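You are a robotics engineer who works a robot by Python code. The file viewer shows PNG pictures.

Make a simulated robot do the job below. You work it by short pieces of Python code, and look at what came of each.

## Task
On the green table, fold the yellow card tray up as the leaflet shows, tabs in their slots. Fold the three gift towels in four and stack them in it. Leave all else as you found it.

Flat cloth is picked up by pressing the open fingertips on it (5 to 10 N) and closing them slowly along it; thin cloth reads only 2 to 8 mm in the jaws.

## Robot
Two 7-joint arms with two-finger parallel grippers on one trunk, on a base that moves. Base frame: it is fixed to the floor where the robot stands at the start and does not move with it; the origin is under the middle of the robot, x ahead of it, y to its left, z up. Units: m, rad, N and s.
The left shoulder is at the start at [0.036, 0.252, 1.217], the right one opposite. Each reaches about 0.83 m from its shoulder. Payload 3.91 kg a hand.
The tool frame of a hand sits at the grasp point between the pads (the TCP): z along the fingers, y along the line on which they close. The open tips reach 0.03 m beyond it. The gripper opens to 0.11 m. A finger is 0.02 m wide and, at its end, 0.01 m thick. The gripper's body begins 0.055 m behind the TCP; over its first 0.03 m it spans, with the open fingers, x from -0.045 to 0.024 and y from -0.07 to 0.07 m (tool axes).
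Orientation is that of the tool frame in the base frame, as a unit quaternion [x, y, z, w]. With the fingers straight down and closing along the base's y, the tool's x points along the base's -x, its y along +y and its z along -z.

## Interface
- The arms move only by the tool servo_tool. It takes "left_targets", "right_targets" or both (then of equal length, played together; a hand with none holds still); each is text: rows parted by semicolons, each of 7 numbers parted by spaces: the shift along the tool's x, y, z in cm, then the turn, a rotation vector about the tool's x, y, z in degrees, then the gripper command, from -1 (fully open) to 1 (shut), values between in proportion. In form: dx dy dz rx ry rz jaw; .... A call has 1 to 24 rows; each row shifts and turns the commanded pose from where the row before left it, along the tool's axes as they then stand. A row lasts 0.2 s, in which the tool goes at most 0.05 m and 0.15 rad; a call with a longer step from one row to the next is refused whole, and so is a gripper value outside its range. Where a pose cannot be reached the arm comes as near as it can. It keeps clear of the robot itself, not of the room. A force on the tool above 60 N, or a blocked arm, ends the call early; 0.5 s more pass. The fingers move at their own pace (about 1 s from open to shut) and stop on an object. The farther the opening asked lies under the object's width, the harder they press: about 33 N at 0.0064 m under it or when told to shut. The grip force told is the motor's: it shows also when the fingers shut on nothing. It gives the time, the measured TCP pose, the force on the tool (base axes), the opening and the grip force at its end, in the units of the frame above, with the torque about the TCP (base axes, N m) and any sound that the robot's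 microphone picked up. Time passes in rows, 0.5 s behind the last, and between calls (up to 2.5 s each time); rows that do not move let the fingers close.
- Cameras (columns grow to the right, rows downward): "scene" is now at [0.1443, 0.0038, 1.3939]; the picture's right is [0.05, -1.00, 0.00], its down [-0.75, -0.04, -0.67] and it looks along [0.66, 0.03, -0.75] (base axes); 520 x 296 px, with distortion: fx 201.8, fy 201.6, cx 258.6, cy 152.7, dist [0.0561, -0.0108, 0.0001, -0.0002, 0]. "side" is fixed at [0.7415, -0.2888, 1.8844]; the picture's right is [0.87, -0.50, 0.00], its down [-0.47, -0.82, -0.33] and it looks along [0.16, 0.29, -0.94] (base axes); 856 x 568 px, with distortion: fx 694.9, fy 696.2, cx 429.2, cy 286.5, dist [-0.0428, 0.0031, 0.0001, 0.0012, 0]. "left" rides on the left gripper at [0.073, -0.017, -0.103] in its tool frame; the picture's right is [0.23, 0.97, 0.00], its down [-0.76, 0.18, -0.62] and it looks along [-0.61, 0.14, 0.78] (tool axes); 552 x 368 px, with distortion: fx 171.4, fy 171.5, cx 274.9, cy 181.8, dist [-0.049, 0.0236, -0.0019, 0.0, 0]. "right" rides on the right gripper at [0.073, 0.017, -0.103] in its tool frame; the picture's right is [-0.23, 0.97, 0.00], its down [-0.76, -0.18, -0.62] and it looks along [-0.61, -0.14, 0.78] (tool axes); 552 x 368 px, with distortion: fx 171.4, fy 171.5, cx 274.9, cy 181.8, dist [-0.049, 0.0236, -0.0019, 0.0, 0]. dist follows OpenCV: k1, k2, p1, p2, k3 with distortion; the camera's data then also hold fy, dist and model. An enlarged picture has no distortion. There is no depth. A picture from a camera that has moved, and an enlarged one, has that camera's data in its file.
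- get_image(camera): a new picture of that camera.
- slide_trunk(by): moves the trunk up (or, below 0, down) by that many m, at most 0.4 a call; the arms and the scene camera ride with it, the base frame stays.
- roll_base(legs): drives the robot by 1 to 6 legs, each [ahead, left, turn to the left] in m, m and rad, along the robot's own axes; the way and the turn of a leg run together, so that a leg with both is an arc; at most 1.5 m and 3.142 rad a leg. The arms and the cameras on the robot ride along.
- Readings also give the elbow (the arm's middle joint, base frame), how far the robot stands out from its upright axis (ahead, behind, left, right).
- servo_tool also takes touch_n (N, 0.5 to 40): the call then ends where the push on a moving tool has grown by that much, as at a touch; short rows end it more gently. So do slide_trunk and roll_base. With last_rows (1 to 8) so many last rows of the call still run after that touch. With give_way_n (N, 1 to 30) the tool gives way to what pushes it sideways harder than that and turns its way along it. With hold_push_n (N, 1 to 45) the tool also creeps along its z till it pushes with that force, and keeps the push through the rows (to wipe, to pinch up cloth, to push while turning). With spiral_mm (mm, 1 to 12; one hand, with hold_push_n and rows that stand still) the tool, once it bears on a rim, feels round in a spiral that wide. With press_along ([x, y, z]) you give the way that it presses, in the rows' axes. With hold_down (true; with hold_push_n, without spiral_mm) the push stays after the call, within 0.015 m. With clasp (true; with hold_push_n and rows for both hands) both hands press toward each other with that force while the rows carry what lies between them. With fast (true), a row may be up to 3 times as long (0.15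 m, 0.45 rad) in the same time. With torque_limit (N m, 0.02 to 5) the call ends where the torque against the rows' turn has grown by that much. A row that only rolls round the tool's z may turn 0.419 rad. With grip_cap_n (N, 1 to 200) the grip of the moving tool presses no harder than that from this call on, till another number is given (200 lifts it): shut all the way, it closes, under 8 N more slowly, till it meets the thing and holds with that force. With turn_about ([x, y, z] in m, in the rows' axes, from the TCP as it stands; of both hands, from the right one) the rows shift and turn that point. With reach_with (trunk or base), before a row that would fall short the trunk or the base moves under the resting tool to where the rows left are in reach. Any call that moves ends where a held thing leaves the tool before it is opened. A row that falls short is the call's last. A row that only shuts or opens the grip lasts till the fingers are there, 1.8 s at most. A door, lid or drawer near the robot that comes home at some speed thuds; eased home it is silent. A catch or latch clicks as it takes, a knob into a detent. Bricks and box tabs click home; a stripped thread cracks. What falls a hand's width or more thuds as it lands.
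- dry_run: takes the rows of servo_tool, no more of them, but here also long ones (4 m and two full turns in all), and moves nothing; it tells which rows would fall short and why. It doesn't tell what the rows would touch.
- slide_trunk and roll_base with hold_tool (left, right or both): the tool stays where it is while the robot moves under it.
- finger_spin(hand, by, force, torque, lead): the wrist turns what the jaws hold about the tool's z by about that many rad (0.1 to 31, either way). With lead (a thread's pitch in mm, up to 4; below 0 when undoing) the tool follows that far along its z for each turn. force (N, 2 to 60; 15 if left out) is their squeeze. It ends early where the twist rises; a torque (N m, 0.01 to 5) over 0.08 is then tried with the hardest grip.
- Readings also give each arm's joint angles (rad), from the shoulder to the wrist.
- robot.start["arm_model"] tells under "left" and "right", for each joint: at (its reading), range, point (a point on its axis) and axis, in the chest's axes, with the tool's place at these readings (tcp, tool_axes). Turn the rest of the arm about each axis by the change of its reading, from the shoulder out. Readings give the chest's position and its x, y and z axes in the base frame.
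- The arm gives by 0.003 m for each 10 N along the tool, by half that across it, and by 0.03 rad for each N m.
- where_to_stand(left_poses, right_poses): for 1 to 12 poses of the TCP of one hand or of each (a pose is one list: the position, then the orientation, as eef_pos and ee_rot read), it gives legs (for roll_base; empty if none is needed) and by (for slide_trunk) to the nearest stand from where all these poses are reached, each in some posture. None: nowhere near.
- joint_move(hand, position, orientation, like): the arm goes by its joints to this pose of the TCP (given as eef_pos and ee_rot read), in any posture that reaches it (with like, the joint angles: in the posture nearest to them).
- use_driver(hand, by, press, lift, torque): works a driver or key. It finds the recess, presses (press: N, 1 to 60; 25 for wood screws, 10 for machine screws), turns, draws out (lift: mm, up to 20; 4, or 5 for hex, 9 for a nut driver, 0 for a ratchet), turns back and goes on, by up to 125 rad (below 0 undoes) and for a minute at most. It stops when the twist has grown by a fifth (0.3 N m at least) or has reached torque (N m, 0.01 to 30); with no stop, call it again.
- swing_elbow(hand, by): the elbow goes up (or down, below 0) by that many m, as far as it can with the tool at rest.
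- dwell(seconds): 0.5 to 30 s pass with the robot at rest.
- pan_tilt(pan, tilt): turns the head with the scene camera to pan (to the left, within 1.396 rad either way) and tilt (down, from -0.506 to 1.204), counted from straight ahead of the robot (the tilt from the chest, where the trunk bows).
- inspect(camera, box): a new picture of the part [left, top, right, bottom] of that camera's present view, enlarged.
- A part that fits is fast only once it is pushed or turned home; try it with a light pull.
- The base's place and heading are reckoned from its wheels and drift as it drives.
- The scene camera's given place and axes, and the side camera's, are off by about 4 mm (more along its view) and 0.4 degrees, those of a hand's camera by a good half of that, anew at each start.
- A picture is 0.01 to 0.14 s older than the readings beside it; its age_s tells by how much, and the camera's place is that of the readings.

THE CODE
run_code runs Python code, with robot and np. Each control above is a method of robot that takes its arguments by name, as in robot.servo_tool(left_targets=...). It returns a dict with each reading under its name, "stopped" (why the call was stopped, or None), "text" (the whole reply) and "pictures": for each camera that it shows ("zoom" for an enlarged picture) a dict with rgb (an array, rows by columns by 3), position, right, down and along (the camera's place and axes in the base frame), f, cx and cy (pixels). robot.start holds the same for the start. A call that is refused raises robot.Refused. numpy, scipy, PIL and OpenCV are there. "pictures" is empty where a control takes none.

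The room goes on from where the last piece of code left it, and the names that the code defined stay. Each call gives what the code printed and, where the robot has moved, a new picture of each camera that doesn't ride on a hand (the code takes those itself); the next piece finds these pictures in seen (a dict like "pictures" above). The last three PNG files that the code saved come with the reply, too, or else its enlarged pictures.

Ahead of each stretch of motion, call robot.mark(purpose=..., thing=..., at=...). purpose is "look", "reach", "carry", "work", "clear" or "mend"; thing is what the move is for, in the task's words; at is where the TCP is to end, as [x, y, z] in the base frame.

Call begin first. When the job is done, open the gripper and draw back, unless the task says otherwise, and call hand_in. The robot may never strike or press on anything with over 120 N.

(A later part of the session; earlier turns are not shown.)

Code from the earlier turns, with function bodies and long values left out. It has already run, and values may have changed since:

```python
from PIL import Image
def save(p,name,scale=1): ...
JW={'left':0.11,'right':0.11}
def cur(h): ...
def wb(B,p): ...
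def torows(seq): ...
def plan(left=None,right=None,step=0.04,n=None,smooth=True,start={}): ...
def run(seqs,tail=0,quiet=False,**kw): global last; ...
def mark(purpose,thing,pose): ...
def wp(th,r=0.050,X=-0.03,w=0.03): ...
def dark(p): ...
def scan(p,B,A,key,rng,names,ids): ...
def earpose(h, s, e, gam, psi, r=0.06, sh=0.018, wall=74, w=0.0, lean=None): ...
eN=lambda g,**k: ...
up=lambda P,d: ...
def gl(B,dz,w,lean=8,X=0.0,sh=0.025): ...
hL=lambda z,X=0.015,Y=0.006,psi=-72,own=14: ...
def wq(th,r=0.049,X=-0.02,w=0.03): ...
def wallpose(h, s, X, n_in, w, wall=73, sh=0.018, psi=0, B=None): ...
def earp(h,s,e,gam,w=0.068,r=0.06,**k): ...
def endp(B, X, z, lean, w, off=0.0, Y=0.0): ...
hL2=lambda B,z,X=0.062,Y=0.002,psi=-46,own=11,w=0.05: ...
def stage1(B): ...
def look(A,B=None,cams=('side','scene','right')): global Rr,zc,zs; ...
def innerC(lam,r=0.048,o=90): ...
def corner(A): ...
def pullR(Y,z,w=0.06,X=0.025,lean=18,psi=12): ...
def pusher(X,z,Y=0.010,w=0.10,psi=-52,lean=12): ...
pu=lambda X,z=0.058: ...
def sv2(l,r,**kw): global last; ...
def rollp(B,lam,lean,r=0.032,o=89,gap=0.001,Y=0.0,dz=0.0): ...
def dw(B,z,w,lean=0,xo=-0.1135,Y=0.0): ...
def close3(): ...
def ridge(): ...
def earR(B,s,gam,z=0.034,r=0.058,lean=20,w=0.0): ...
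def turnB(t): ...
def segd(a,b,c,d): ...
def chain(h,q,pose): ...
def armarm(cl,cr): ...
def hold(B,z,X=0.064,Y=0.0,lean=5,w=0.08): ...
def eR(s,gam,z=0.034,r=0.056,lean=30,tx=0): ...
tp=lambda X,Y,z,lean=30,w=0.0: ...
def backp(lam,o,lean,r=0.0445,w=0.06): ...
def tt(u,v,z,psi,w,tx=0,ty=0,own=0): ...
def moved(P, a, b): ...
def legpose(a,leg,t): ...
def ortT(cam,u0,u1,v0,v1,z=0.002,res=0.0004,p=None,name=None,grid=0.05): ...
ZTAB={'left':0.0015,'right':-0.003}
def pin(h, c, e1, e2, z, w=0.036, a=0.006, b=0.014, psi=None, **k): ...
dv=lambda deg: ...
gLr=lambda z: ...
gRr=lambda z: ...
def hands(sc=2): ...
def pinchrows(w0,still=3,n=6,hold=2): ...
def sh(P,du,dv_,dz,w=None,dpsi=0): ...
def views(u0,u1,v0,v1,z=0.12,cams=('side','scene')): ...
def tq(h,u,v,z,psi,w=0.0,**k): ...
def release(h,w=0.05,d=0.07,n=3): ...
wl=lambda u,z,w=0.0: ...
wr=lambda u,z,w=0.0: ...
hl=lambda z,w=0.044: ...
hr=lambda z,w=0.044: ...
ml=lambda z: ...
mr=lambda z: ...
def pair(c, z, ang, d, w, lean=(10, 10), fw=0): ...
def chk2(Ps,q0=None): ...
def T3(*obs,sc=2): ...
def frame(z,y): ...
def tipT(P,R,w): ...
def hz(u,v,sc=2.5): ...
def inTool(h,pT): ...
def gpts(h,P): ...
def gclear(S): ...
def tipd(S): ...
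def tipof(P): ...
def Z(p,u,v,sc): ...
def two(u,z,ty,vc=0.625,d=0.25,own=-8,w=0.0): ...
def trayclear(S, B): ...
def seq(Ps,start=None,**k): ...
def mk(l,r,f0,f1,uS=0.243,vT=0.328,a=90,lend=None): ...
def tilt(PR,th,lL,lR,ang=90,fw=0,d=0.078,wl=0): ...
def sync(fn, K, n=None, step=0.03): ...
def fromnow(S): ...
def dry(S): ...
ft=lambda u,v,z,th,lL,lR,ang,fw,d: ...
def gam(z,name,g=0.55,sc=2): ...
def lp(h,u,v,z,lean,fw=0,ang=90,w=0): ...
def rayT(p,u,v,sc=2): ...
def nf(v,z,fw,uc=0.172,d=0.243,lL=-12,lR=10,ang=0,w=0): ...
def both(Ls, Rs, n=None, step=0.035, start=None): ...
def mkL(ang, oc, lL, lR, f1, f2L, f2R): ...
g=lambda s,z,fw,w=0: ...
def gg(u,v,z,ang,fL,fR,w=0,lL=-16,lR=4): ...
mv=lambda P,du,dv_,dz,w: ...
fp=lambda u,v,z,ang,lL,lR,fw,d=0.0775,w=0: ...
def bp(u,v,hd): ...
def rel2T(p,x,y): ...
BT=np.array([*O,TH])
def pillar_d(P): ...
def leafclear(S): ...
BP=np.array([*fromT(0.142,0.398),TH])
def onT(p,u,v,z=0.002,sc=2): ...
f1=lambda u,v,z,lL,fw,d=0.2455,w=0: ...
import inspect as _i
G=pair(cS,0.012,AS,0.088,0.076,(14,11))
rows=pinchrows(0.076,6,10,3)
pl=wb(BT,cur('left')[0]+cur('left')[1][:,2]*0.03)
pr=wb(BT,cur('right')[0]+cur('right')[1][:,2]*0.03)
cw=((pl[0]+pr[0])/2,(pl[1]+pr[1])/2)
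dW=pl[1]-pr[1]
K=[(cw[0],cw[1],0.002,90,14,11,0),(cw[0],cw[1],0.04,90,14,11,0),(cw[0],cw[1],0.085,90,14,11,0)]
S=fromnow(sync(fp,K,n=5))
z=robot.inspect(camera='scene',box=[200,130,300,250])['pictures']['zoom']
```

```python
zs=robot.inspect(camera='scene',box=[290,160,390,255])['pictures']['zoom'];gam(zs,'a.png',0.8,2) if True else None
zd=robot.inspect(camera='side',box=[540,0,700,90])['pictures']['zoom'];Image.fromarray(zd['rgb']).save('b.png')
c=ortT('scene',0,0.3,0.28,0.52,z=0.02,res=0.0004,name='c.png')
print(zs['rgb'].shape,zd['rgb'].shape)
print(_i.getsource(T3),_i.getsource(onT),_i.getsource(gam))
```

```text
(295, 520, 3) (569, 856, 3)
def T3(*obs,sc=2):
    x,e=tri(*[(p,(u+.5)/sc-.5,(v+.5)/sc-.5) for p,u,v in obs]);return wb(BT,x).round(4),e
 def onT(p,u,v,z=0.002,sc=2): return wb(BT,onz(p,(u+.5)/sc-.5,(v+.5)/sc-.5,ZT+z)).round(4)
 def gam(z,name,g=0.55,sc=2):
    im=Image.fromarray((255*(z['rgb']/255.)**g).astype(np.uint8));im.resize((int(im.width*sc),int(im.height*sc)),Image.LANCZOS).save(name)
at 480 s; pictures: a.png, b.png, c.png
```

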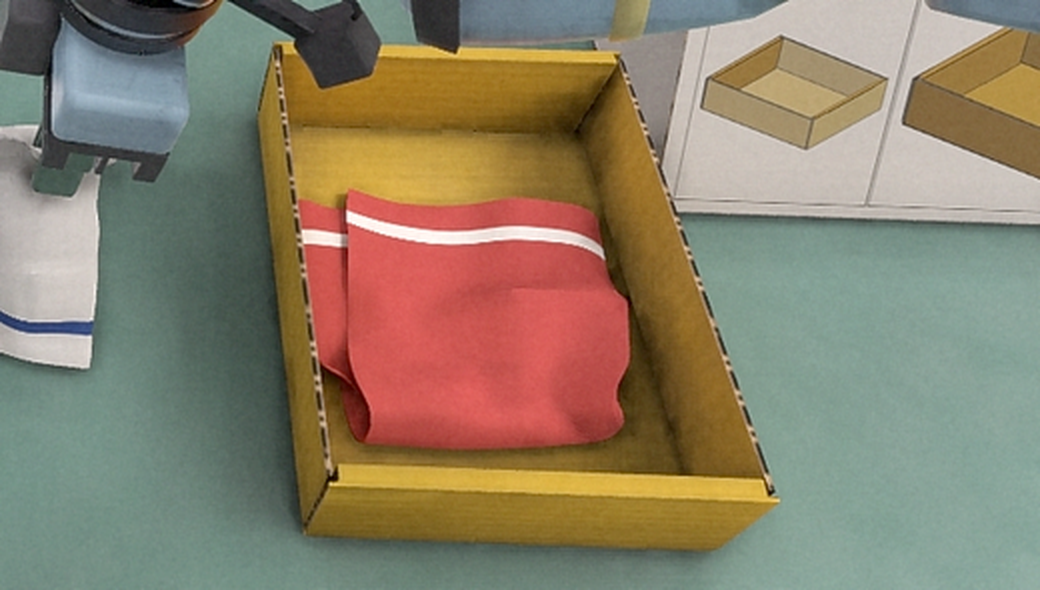

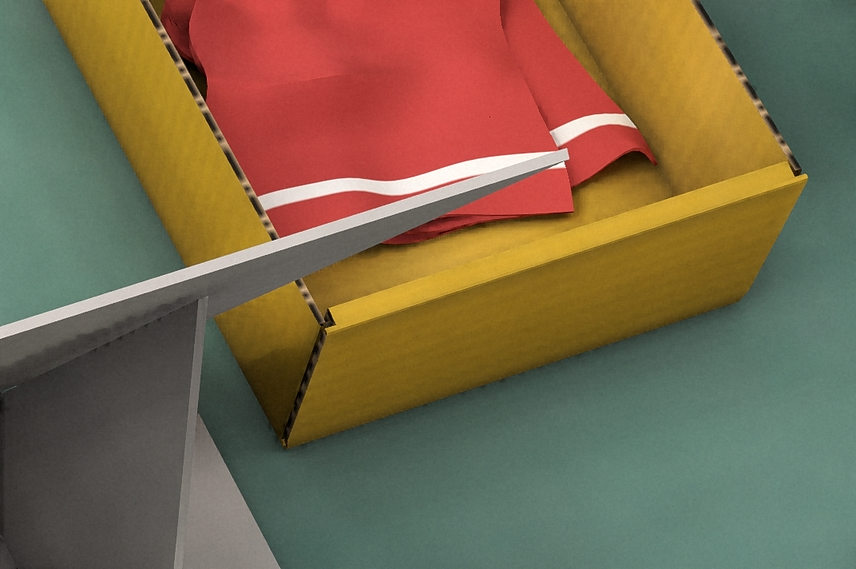

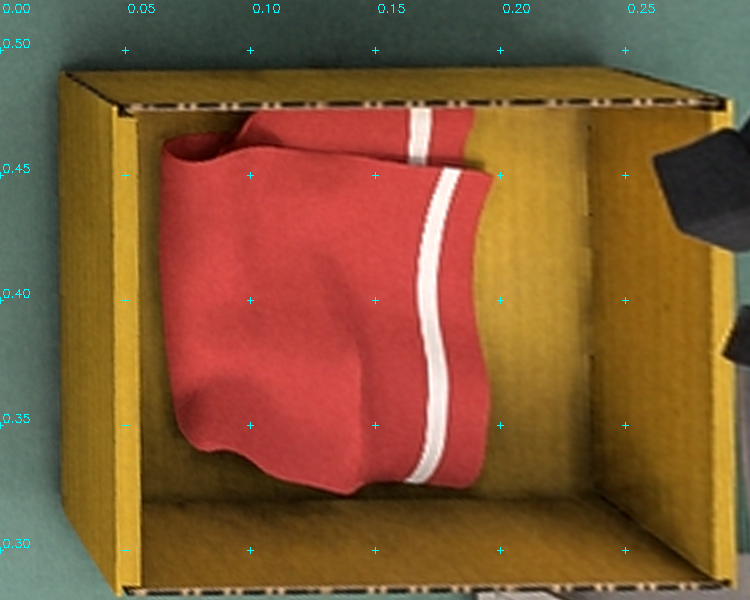

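```python
vc=0.392;dd=0.0765
K1=[(cw[0],cw[1],0.085,90,14,11,0,0.0775),(0.175,0.635,0.14,90,14,11,-3,dd),(0.215,0.56,0.19,90,14,11,-10,dd),(0.25,0.45,0.195,90,14,11,-18,dd),(0.265,vc,0.185,90,14,11,-22,dd)]
K2=[K1[-1],(0.258,vc,0.15,90,14,11,-25,dd),(0.215,vc,0.122,90,14,11,-27,dd),(0.17,vc,0.098,90,14,11,-27,dd),(0.135,vc,0.072,90,14,11,-26,dd),(0.10,vc,0.046,90,14,11,-24,dd)]
S1=fromnow(sync(fp,K1,step=0.025));S2=sync(fp,K2,step=0.015)
SS={h:S1[h]+S2[h][1:] for h in S1}
print(len(S1['left']),len(S2['left']));dry(SS);gclear(SS);trayclear(SS,BP);leafclear(SS)
q=chk2([{h:SS[h][i] for h in SS} for i in list(range(0,len(SS['left']),3))+[-1]])
```

```text
15 17
every row is in reach
hand-hand min 0.026 at 21; lowest body 0.088
tray clearance 0.027 ('right', 30, array([-0.068, -0.062,  0.074]))
leaflet clearance 0.046
err 0.0000 0.0000 ext 0.463 0.495 armarm 0.121 pillar 0.169 [ 1.25  0.49 -1.1   1.72 -1.97  1.56  2.64] [ 1.75  0.29 -1.78  1.57  1.51 -1.14 -0.28]
err 0.0001 0.0001 ext 0.455 0.479 armarm 0.120 pillar 0.193 [ 1.36  0.45 -1.06  1.76 -1.94  1.65  2.7 ] [ 1.87  0.35 -1.73  1.65  1.55 -1.21 -0.28]
err 0.0001 0.0001 ext 0.482 0.467 armarm 0.120 pillar 0.198 [ 1.46  0.29 -1.08  1.63 -2.01  1.65  2.72] [ 1.93  0.49 -1.71  1.7   1.54 -1.22 -0.37]
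err 0.0001 0.0001 ext 0.517 0.456 armarm 0.120 pillar 0.180 [ 1.52  0.11 -1.13  1.46 -2.11  1.58  2.73] [ 1.94  0.66 -1.72  1.75  1.48 -1.17 -0.48]
err 0.0001 0.0001 ext 0.557 0.453 armarm 0.120 pillar 0.153 [ 1.56 -0.08 -1.18  1.23 -2.21  1.49  2.71] [ 1.94  0.82 -1.73  1.77  1.44 -1.11 -0.62]
err 0.0001 0.0000 ext 0.583 0.452 armarm 0.120 pillar 0.112 [ 1.56 -0.21 -1.24  1.06 -2.3   1.36  2.71] [ 1.89  0.92 -1.75  1.77  1.36 -1.   -0.69]
err 0.0001 0.0000 ext 0.565 0.429 armarm 0.120 pillar 0.092 [ 1.48 -0.17 -1.31  1.18 -2.4   1.34  2.81] [ 1.83  0.96 -1.8   1.87  1.19 -0.92 -0.57]
err 0.0000 0.0000 ext 0.540 0.395 armarm 0.120 pillar 0.111 [ 1.43 -0.13 -1.37  1.34 -2.47  1.37  2.92] [ 1.79  1.03 -1.82  2.01  1.04 -0.9  -0.45]
err 0.0002 0.0000 ext 0.519 0.366 armarm 0.120 pillar 0.140 [ 1.33 -0.12 -1.38  1.45 -2.56  1.43  2.98] [ 1.74  1.09 -1.85  2.12  0.91 -0.9  -0.35]
err 0.0002 0.0000 ext 0.505 0.347 armarm 0.120 pillar 0.168 [ 1.2  -0.12 -1.36  1.52 -2.68  1.49  2.98] [ 1.67  1.12 -1.88  2.19  0.8  -0.9  -0.27]
err 0.0002 0.0000 ext 0.496 0.333 armarm 0.120 pillar 0.196 [ 1.09 -0.12 -1.35  1.57 -2.76  1.52  2.98] [ 1.6   1.15 -1.91  2.24  0.7  -0.9  -0.21]
err 0.0002 0.0000 ext 0.496 0.333 armarm 0.120 pillar 0.196 [ 1.09 -0.12 -1.35  1.57 -2.76  1.52  2.98] [ 1.6   1.15 -1.91  2.24  0.7  -0.9  -0.21]
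at 480 s; pictures: scene, side
```

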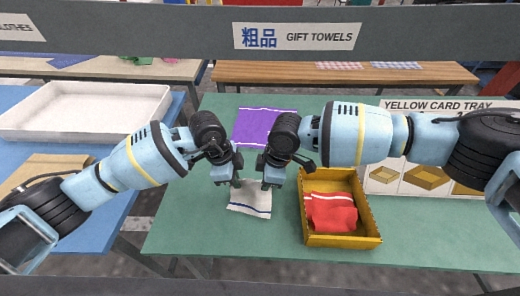

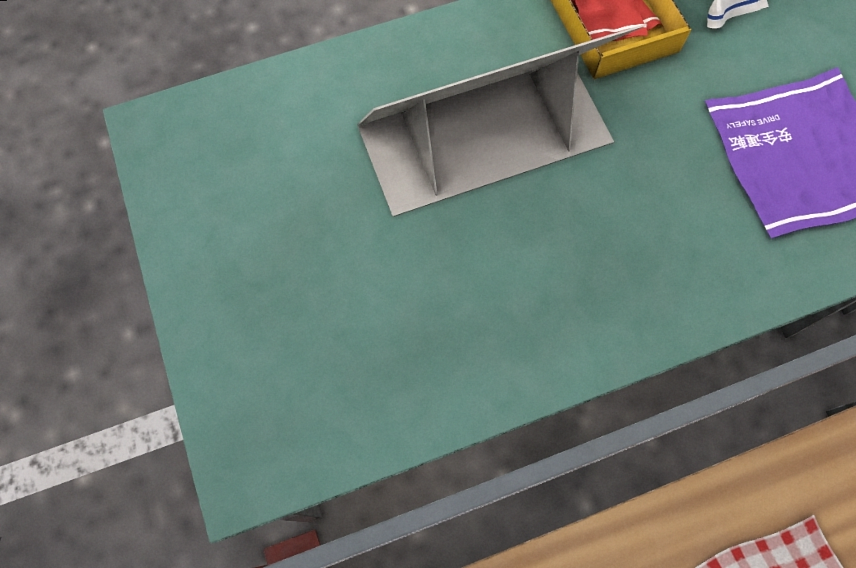

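```python
mark('carry','white towel',S2['left'][-1])
run(S1)
pl_=robot.get_image(camera='left')['pictures']['left'];pr_=robot.get_image(camera='right')['pictures']['right']
save(pl_,'l.png',2);save(pr_,'r.png',2)
zd=robot.inspect(camera='side',box=[520,0,720,130])['pictures']['zoom'];Image.fromarray(zd['rgb']).save('b.png')
```

```text
left pos [1.5208, 0.2307, 1.0147] tipB [123.6  32.8 187.6] F [-1.1, -0.2, -0.5] Fb [ 0.4 -1.1] T [0.11, 0.09, -0.04] open 0.0043 33.6 q [ 1.58 -0.23 -1.22  1.03 -2.27  1.39  2.68] pillar 0.497
right pos [1.4315, 0.2442, 1.0122] tipB [124.8 -44.7 184.8] F [1.4, 0.4, -0.3] Fb [-0.6  1.3] T [-0.06, -0.09, 0.01] open 0.0041 33.4 q [ 1.91  0.9  -1.73  1.74  1.41 -1.06 -0.73] pillar 0.296
  >> left joints allow a turn about the tool's z of: [5.76, -0.349]
  >> right joints allow a turn about the tool's z of: [3.665, -2.269]
at 484 s; pictures: scene, side, l.png, r.png, b.png
```

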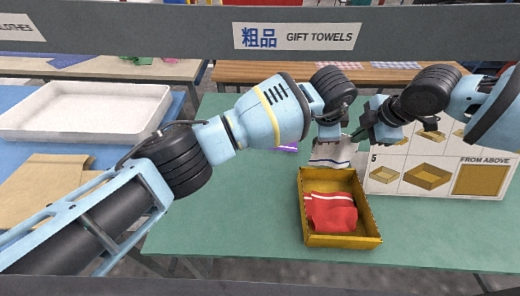

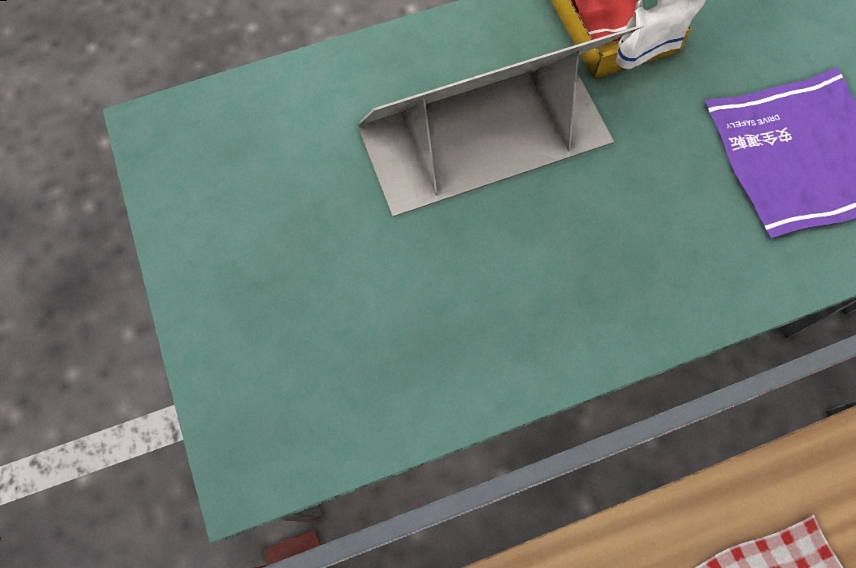

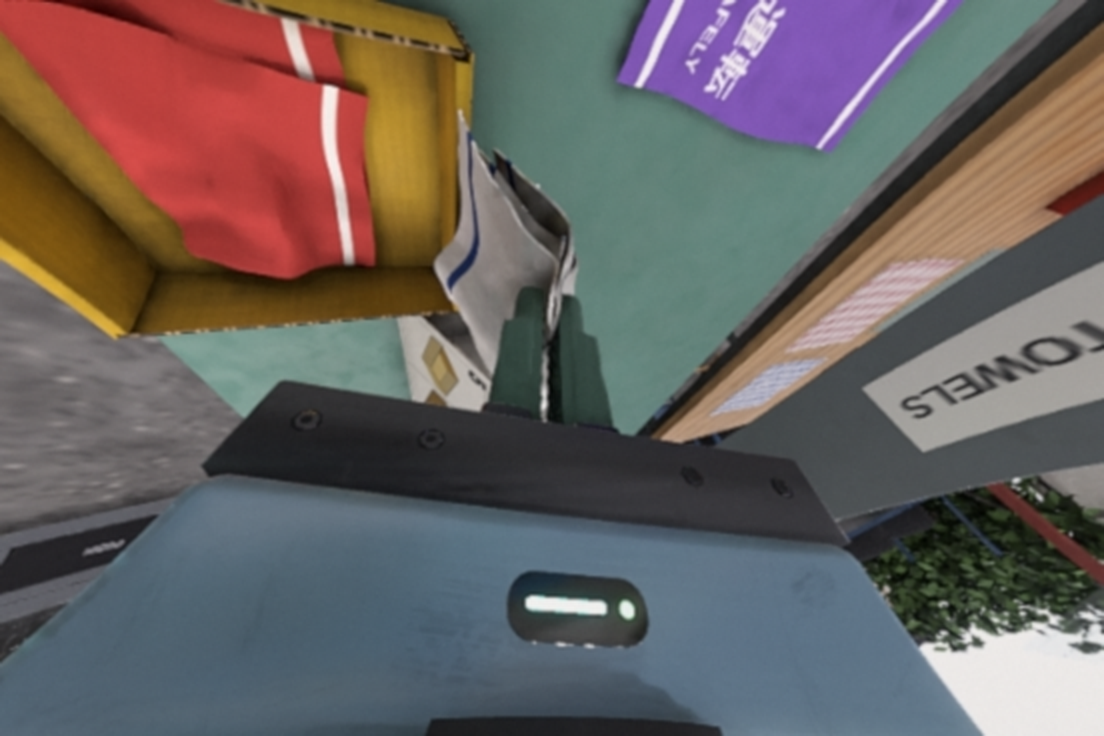

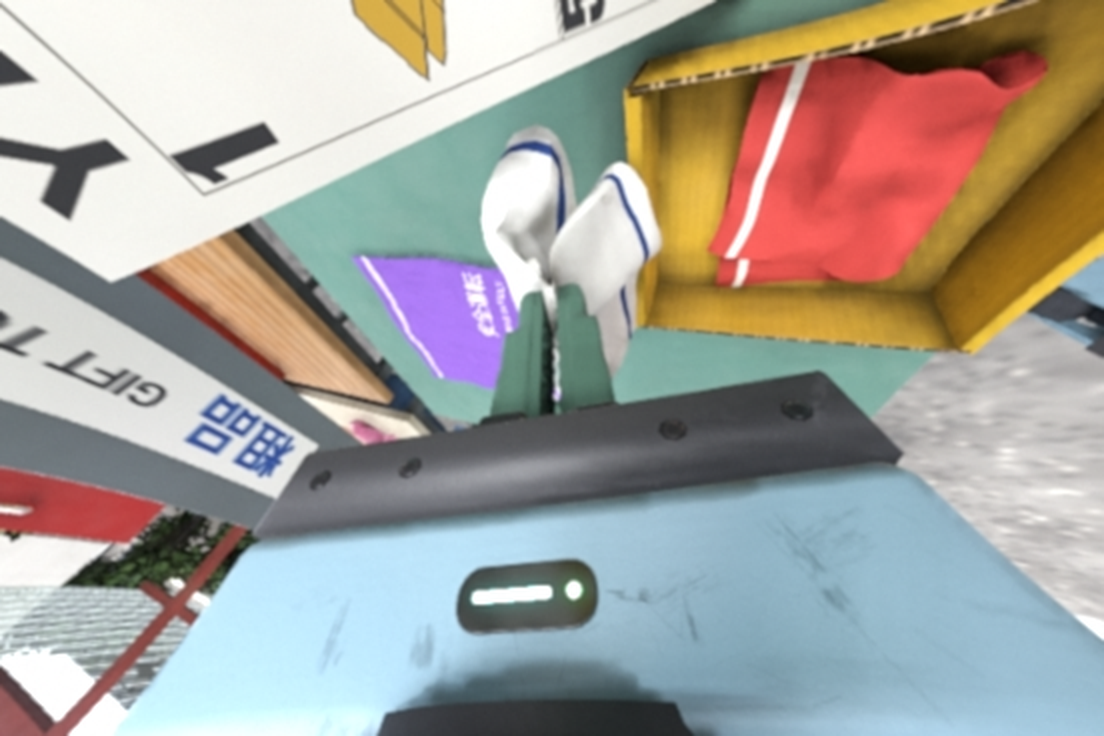

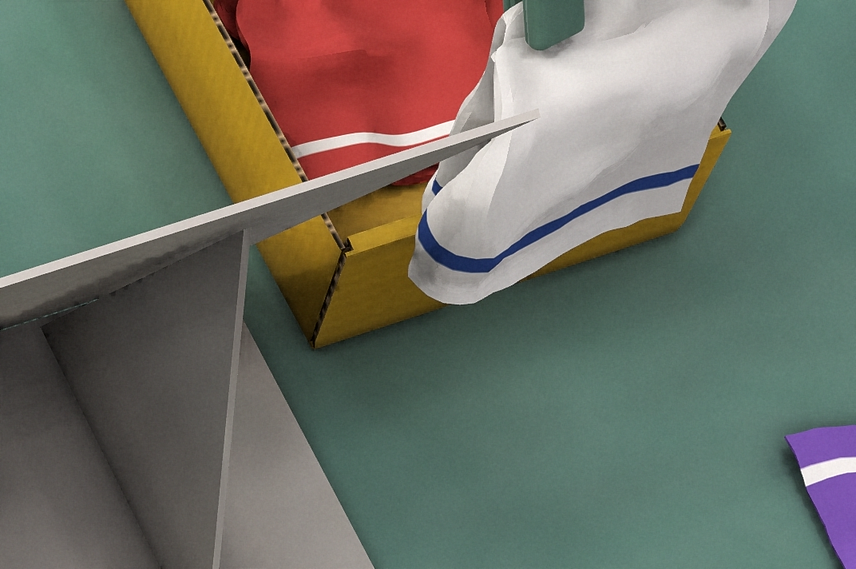

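```python
zs=robot.inspect(camera='scene',box=[295,120,375,185])['pictures']['zoom'];gam(zs,'a.png',0.8,2)
print(T3((pl_,436,265),(pr_,660,240)))
for z in (0.07,0.08,0.09):
    print(z,'L open corner',onT(pl_,460,110,z),'L fold corner',onT(pl_,436,265,z),'R near fold',onT(pr_,620,163,z),onT(pr_,660,240,z),'R far fold',onT(pr_,535,127,z))
```

```text
(array([0.2303, 0.3793, 0.0891]), [0.0028, 0.0028])
0.07 L open corner [0.2448 0.4653 0.07  ] L fold corner [0.2293 0.3645 0.07  ] R near fold [0.2593 0.34   0.07  ] [0.2354 0.3912 0.07  ] R far fold [0.3084 0.3153 0.07  ]
0.08 L open corner [0.2431 0.4686 0.08  ] L fold corner [0.2283 0.3724 0.08  ] R near fold [0.257  0.3362 0.08  ] [0.2342 0.3851 0.08  ] R far fold [0.3038 0.3126 0.08  ]
0.09 L open corner [0.2414 0.4718 0.09  ] L fold corner [0.2273 0.3804 0.09  ] R near fold [0.2546 0.3324 0.09  ] [0.233  0.3789 0.09  ] R far fold [0.2992 0.31   0.09  ]
at 485 s; pictures: a.png
```

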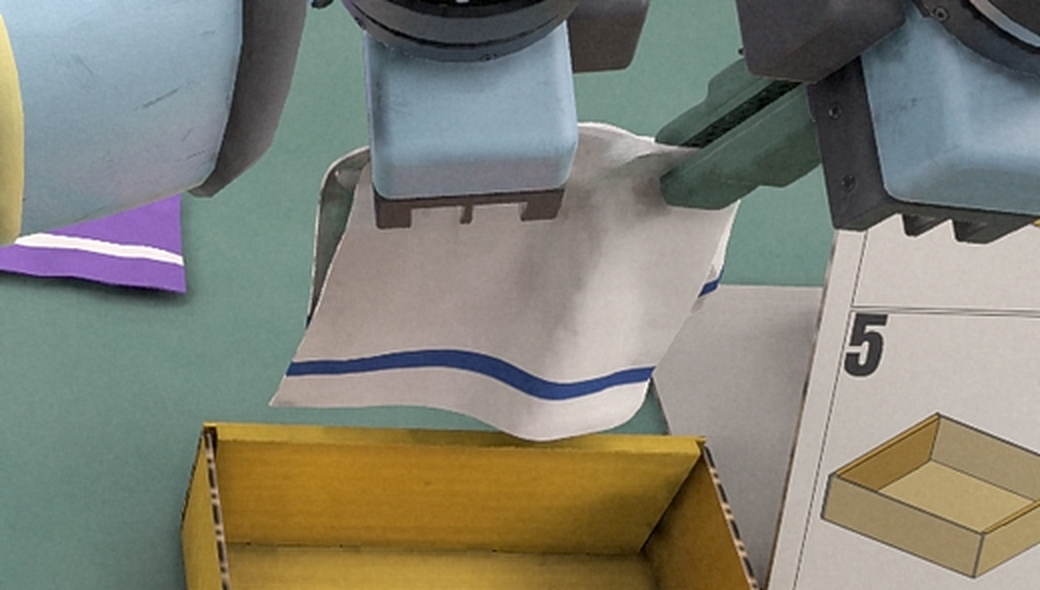

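```python
vc=0.397
for um,fwm in((0.295,-30),(0.30,-34)):
    K2=[(0.265,0.392,0.185,90,14,11,-22,dd),(um-0.006,vc,0.175,90,14,11,fwm+2,dd),(um,vc,0.152,90,14,11,fwm,dd),(0.27,vc,0.136,90,14,11,fwm,dd),(0.22,vc,0.12,90,14,11,-29,dd),(0.17,vc,0.097,90,14,11,-28,dd),(0.135,vc,0.072,90,14,11,-26,dd),(0.10,vc,0.046,90,14,11,-24,dd)]
    S2=fromnow(sync(fp,K2,step=0.015))
    print(len(S2['left']));dry(S2);gclear(S2);trayclear(S2,BP);leafclear(S2)
    q=chk2([{h:S2[h][i] for h in S2} for i in list(range(0,len(S2['left']),3))+[-1]])
```

```text
20
every row is in reach
hand-hand min 0.025 at 0; lowest body 0.088
tray clearance 0.028 ('right', 19, array([-0.129, -0.079,  0.093]))
leaflet clearance 0.034
err 0.0000 0.0000 ext 0.587 0.459 armarm 0.120 pillar 0.127 [ 1.58 -0.23 -1.22  1.03 -2.27  1.39  2.68] [ 1.91  0.9  -1.73  1.74  1.42 -1.06 -0.73]
err 0.0000 0.0000 ext 0.588 0.462 armarm 0.120 pillar 0.098 [ 1.56 -0.2  -1.27  1.02 -2.38  1.27  2.69] [ 1.85  0.88 -1.75  1.73  1.24 -0.92 -0.66]
err 0.0000 0.0000 ext 0.573 0.443 armarm 0.120 pillar 0.079 [ 1.49 -0.17 -1.33  1.13 -2.44  1.27  2.78] [ 1.8   0.92 -1.78  1.81  1.12 -0.87 -0.56]
err 0.0000 0.0000 ext 0.546 0.408 armarm 0.120 pillar 0.101 [ 1.44 -0.13 -1.36  1.3  -2.49  1.34  2.89] [ 1.78  1.   -1.8   1.96  1.03 -0.89 -0.46]
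err 0.0002 0.0000 ext 0.522 0.375 armarm 0.120 pillar 0.130 [ 1.39 -0.1  -1.4   1.43 -2.53  1.4   2.98] [ 1.74  1.06 -1.82  2.08  0.92 -0.91 -0.36]
err 0.0002 0.0000 ext 0.506 0.352 armarm 0.120 pillar 0.159 [ 1.25 -0.1  -1.36  1.52 -2.65  1.47  2.98] [ 1.68  1.1  -1.85  2.17  0.82 -0.91 -0.29]
err 0.0002 0.0000 ext 0.495 0.337 armarm 0.120 pillar 0.187 [ 1.13 -0.11 -1.35  1.57 -2.73  1.51  2.98] [ 1.61  1.13 -1.89  2.23  0.73 -0.91 -0.22]
err 0.0002 0.0000 ext 0.492 0.333 armarm 0.120 pillar 0.197 [ 1.09 -0.11 -1.35  1.59 -2.75  1.52  2.98] [ 1.59  1.13 -1.9   2.24  0.7  -0.91 -0.2 ]
22
every row is in reach
hand-hand min 0.025 at 0; lowest body 0.088
tray clearance 0.028 ('right', 21, array([-0.129, -0.079,  0.093]))
leaflet clearance 0.036
err 0.0000 0.0000 ext 0.587 0.459 armarm 0.120 pillar 0.127 [ 1.58 -0.23 -1.22  1.03 -2.27  1.39  2.68] [ 1.91  0.9  -1.73  1.74  1.42 -1.06 -0.73]
err 0.0000 0.0000 ext 0.581 0.453 armarm 0.120 pillar 0.112 [ 1.57 -0.19 -1.27  1.07 -2.38  1.31  2.72] [ 1.88  0.91 -1.74  1.77  1.25 -0.94 -0.65]
err 0.0000 0.0000 ext 0.583 0.456 armarm 0.120 pillar 0.075 [ 1.52 -0.19 -1.33  1.06 -2.47  1.21  2.75] [ 1.81  0.9  -1.77  1.75  1.08 -0.83 -0.56]
err 0.0000 0.0000 ext 0.557 0.422 armarm 0.120 pillar 0.088 [ 1.47 -0.14 -1.37  1.23 -2.52  1.28  2.86] [ 1.78  0.97 -1.79  1.9   0.98 -0.85 -0.46]
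err 0.0000 0.0000 ext 0.537 0.395 armarm 0.120 pillar 0.111 [ 1.42 -0.12 -1.37  1.35 -2.5   1.36  2.92] [ 1.77  1.02 -1.81  2.01  0.99 -0.9  -0.42]
err 0.0002 0.0000 ext 0.515 0.365 armarm 0.120 pillar 0.141 [ 1.33 -0.1  -1.38  1.47 -2.58  1.43  2.98] [ 1.72  1.08 -1.83  2.12  0.88 -0.91 -0.33]
err 0.0002 0.0000 ext 0.502 0.347 armarm 0.120 pillar 0.168 [ 1.21 -0.1  -1.35  1.54 -2.67  1.49  2.98] [ 1.66  1.11 -1.86  2.19  0.79 -0.91 -0.26]
err 0.0002 0.0000 ext 0.492 0.333 armarm 0.120 pillar 0.197 [ 1.09 -0.11 -1.35  1.59 -2.75  1.52  2.98] [ 1.59  1.13 -1.89  2.24  0.7  -0.91 -0.2 ]
err 0.0002 0.0000 ext 0.492 0.333 armarm 0.120 pillar 0.197 [ 1.09 -0.11 -1.35  1.59 -2.75  1.52  2.98] [ 1.59  1.13 -1.89  2.24  0.7  -0.91 -0.2 ]
at 485 s; pictures: scene, side
```

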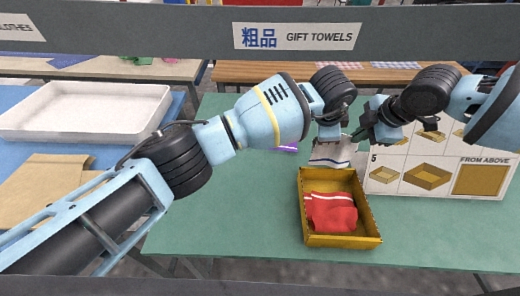

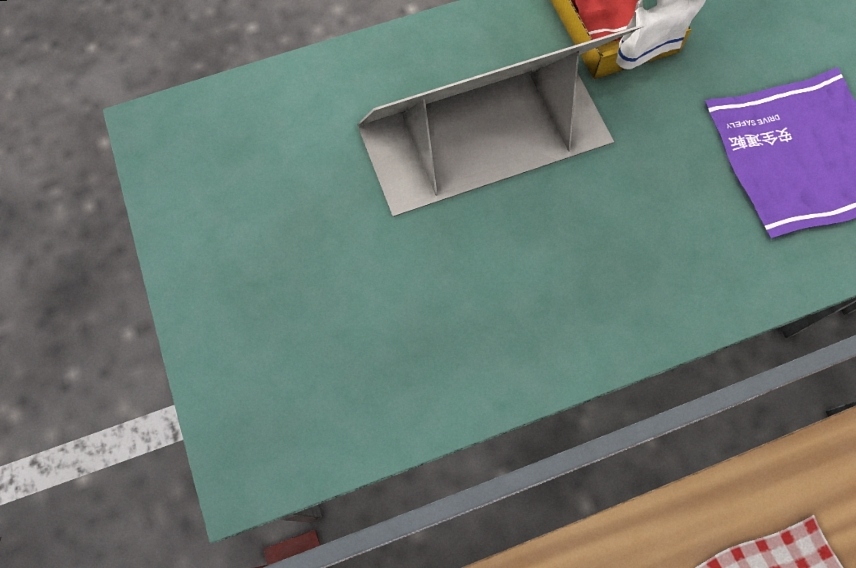

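```python
um,fwm=0.297,-31
K2=[(0.265,0.392,0.185,90,14,11,-22,dd),(um-0.006,vc,0.175,90,14,11,fwm+2,dd),(um,vc,0.152,90,14,11,fwm,dd),(0.27,vc,0.136,90,14,11,fwm,dd),(0.22,vc,0.12,90,14,11,-29,dd),(0.17,vc,0.097,90,14,11,-28,dd),(0.135,vc,0.072,90,14,11,-26,dd),(0.10,vc,0.046,90,14,11,-24,dd)]
S2=fromnow(sync(fp,K2,step=0.015))
us=[wb(BT,p[0]+p[1][:,2]*0.03).round(3) for p in S2['right']];print(us)
k=max(i for i,x in enumerate(us) if x[0]>0.19)
run({h:S2[h][:k+1] for h in S2})
pl_=robot.get_image(camera='left')['pictures']['left'];pr_=robot.get_image(camera='right')['pictures']['right']
save(pl_,'l.png',2);save(pr_,'r.png',2)
zd=robot.inspect(camera='side',box=[520,0,720,130])['pictures']['zoom'];Image.fromarray(zd['rgb']).save('b.png')
```

```text
[array([0.267, 0.353, 0.185]), array([0.275, 0.356, 0.183]), array([0.284, 0.358, 0.18 ]), array([0.292, 0.359, 0.172]), array([0.296, 0.359, 0.158]), array([0.293, 0.359, 0.145]), array([0.28 , 0.359, 0.139]), array([0.267, 0.359, 0.134]), array([0.253, 0.359, 0.129]), array([0.239, 0.359, 0.125]), array([0.225, 0.359, 0.121]), array([0.211, 0.359, 0.115]), array([0.198, 0.359, 0.11 ]), array([0.184, 0.359, 0.104]), array([0.172, 0.359, 0.097]), array([0.159, 0.359, 0.089]), array([0.147, 0.359, 0.08 ]), array([0.136, 0.359, 0.071]), array([0.124, 0.359, 0.063]), array([0.112, 0.359, 0.054]), array([0.1  , 0.359, 0.045])]
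left pos [1.5369, 0.3002, 0.9393] tipB [ 55.7  37.5 113.8] F [0.0, 0.1, -0.9] Fb [-0.1 -0. ] T [-0.02, 0.12, -0.03] open 0.0043 33.5 q [ 1.4  -0.11 -1.4   1.4  -2.52  1.38  2.97] pillar 0.529
right pos [1.4491, 0.3149, 0.9352] tipB [ 55.5 -38.6 109.4] F [0.6, 0.4, -0.6] Fb [-0.5  0.5] T [-0.04, -0.04, 0.02] open 0.004 33.2 q [ 1.73  1.04 -1.79  2.05  0.94 -0.91 -0.39] pillar 0.312
  >> left joints allow a turn about the tool's z of: [4.712, -0.349]
  >> right joints allow a turn about the tool's z of: [4.712, -2.967]
at 488 s; pictures: scene, side, l.png, r.png, b.png
```

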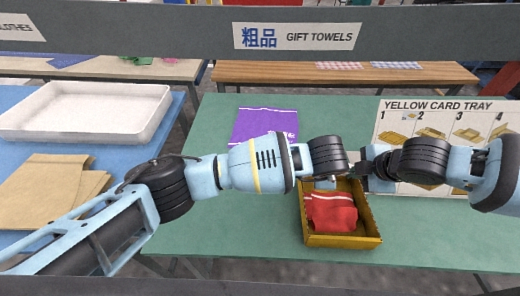

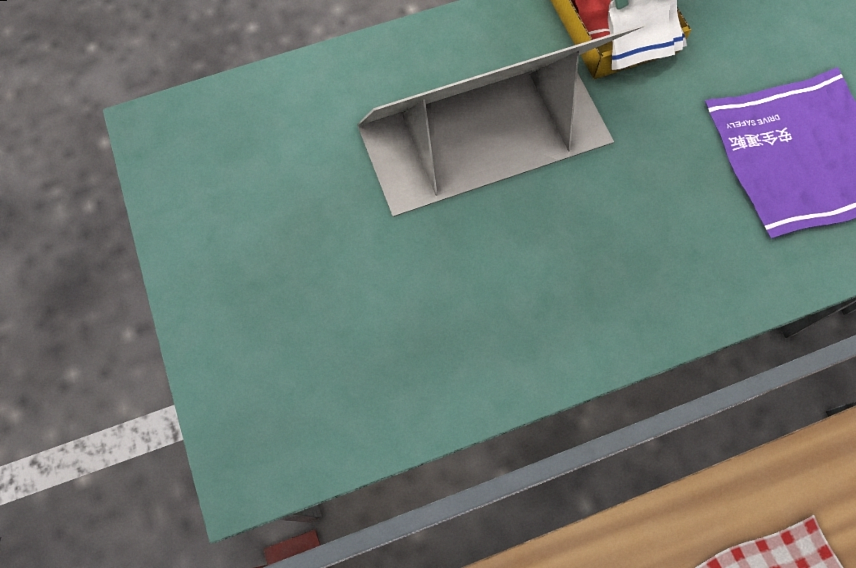

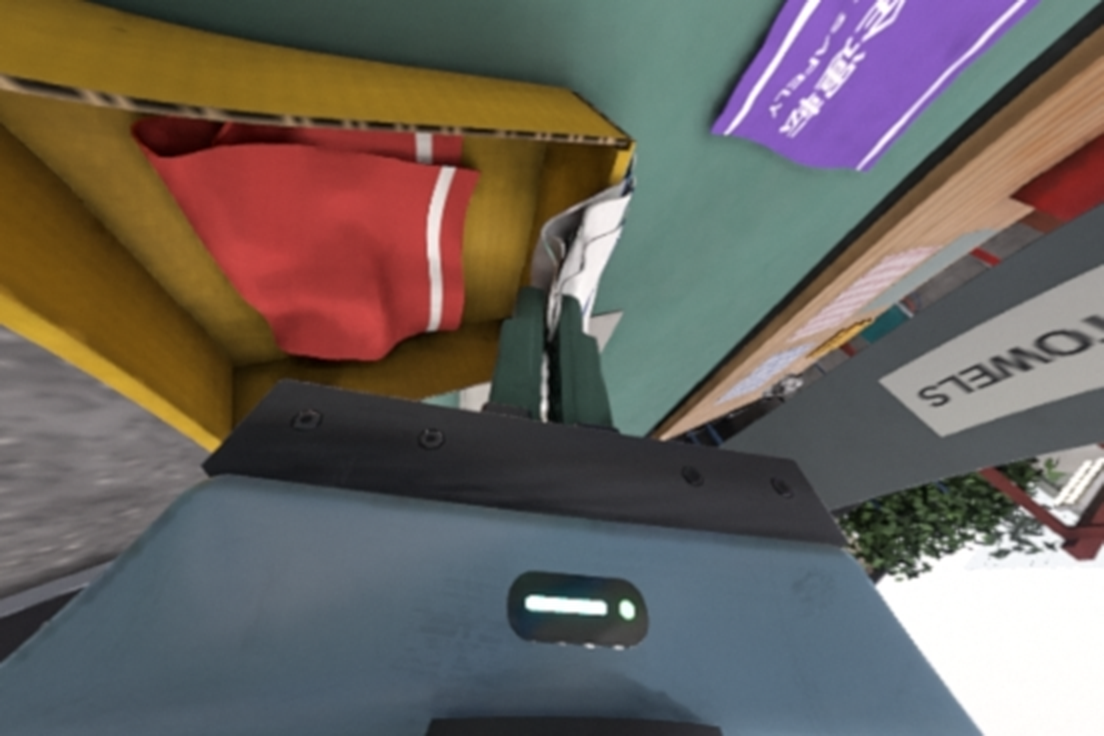

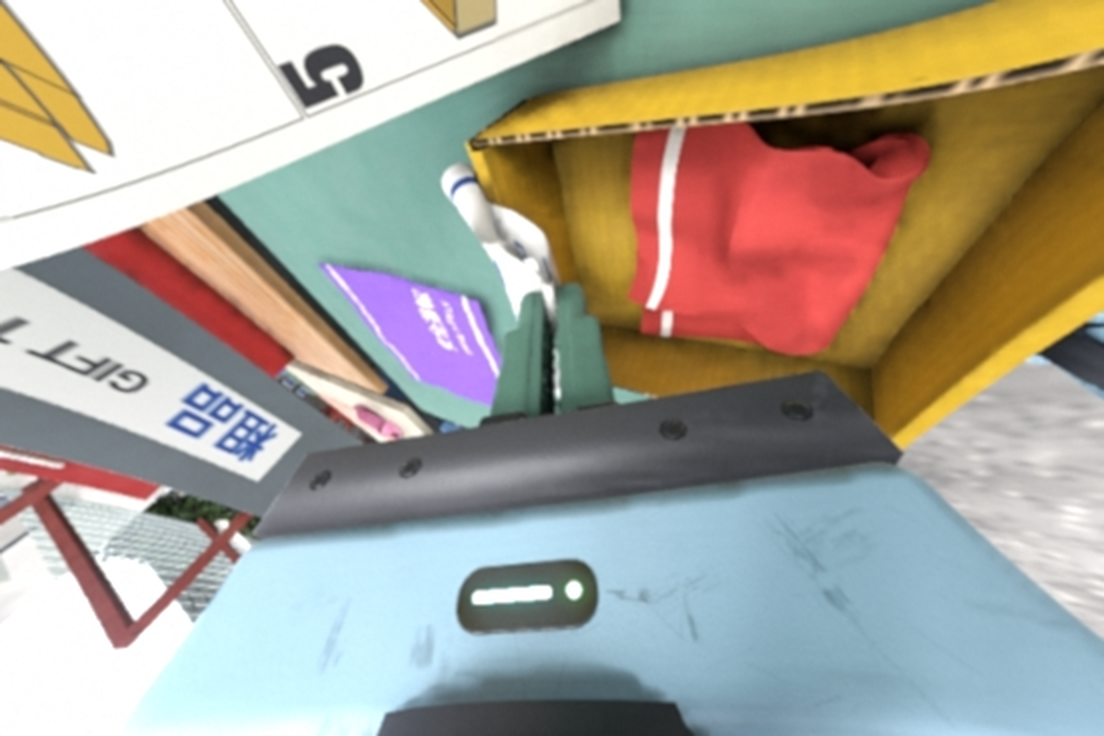

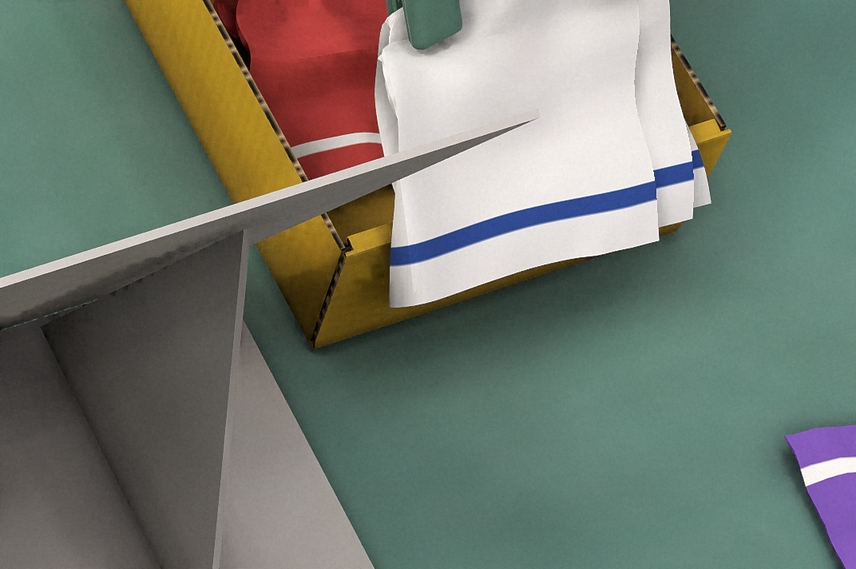

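```python
K3=[(0.198,vc,0.11,90,14,11,-28.6,dd),(0.165,vc,0.092,90,14,11,-28,dd),(0.13,vc,0.066,90,14,11,-27,dd),(0.098,vc,0.04,90,14,11,-25,dd)]
S3=fromnow(sync(fp,K3,step=0.015));trayclear(S3,BP)
run(S3)
pl_=robot.get_image(camera='left')['pictures']['left'];pr_=robot.get_image(camera='right')['pictures']['right']
save(pl_,'l.png',2);save(pr_,'r.png',2)
zd=robot.inspect(camera='side',box=[520,0,720,130])['pictures']['zoom'];Image.fromarray(zd['rgb']).save('b.png')
```

```text
tray clearance 0.022 ('right', 9, array([-0.127, -0.079,  0.087]))
left pos [1.5519, 0.397, 0.8706] tipB [-43.9  36.7  44.2] F [-0.6, 0.0, -0.4] Fb [ 0.1 -0.6] T [-0.02, 0.1, -0.01] open 0.0043 32.8 q [ 1.1  -0.1  -1.38  1.58 -2.76  1.5   3.01] pillar 0.553
right pos [1.4633, 0.4116, 0.8659] tipB [-44.  -40.2  39.2] F [1.1, 0.1, -0.4] Fb [-0.3  1.1] T [0.0, -0.03, 0.03] open 0.004 33.0 q [ 1.54  1.14 -1.87  2.24  0.65 -0.91 -0.19] pillar 0.336
  >> left joints allow a turn about the tool's z of: [3.84, 0.0]
  >> right joints allow a turn about the tool's z of: [3.491, -3.142]
at 490 s; pictures: scene, side, l.png, r.png, b.png
```

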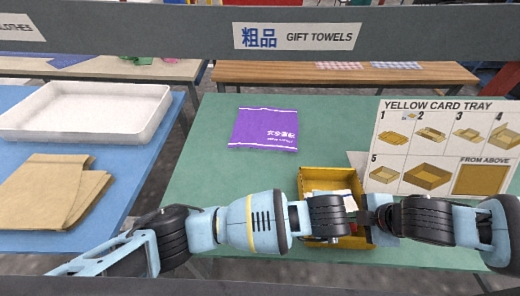

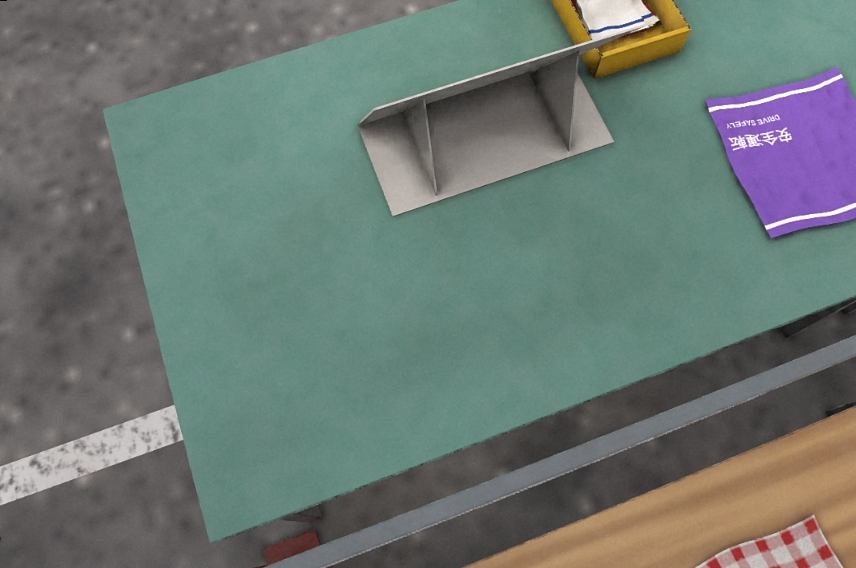

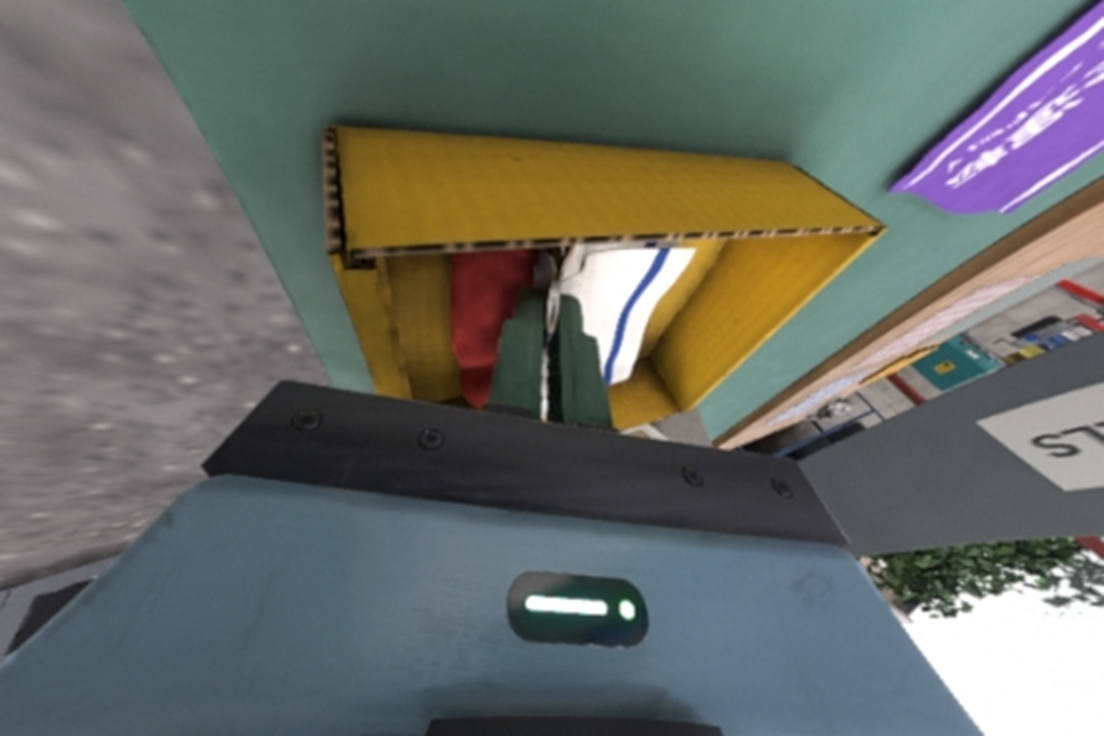

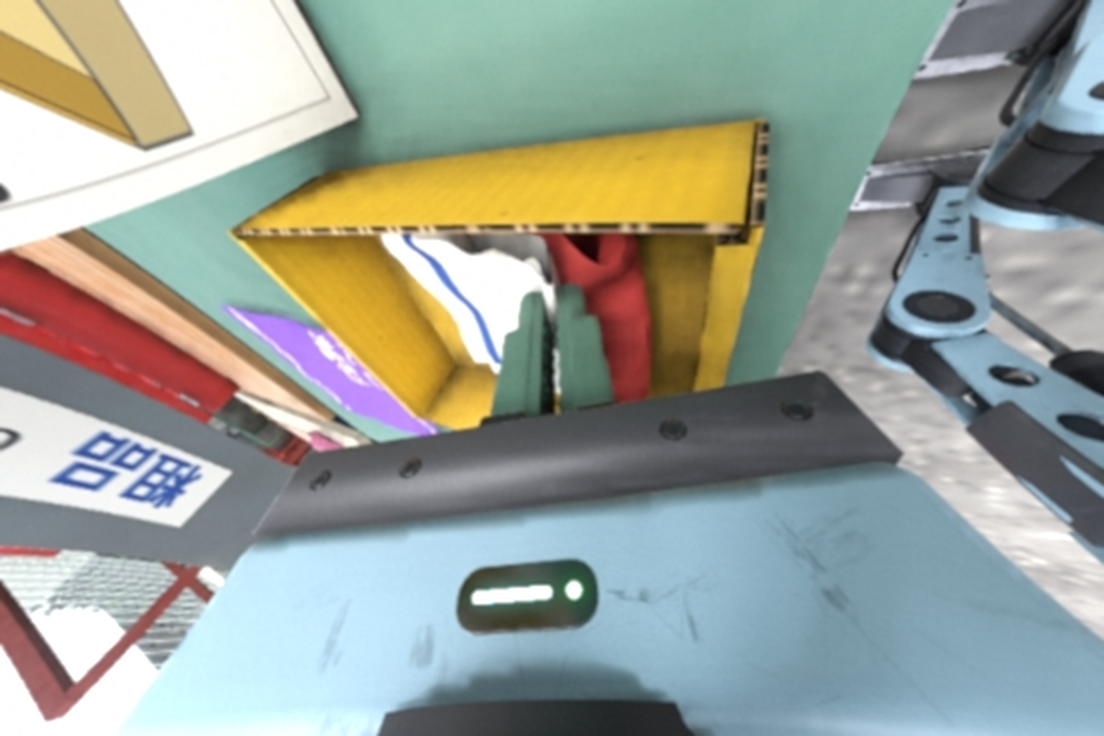

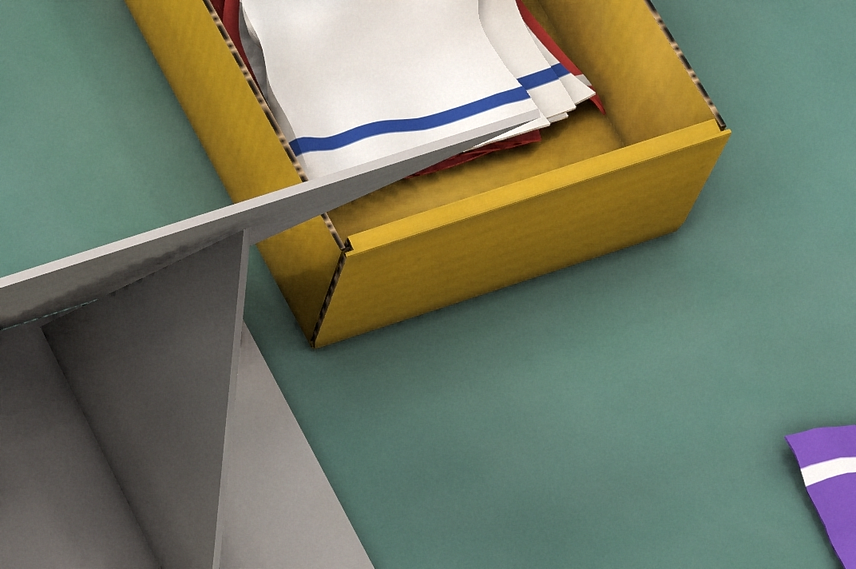

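```python
a=ortT('scene',0.33,0.73,0.41,0.81,z=0.002,res=0.0005,name='a.png')
b=ortT('side',0.33,0.73,0.41,0.81,z=0.002,res=0.0005,name='b.png')
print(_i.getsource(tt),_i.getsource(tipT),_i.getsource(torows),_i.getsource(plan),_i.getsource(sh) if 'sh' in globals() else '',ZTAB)
```

```text
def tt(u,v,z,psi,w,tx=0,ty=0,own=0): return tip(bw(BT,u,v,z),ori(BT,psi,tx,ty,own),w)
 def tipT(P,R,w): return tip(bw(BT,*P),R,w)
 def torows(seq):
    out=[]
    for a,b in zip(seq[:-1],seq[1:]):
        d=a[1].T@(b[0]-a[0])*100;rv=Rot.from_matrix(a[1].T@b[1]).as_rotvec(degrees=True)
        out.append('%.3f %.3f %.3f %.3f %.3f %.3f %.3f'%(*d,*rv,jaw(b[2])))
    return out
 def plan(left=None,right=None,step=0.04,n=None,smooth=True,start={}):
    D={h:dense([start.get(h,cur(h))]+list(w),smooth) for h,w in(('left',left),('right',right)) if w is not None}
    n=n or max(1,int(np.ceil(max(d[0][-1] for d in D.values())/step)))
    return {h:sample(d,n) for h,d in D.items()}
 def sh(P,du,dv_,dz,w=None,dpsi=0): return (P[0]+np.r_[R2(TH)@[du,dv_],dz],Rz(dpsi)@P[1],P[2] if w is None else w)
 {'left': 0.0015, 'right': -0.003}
at 490 s; pictures: a.png, b.png
```

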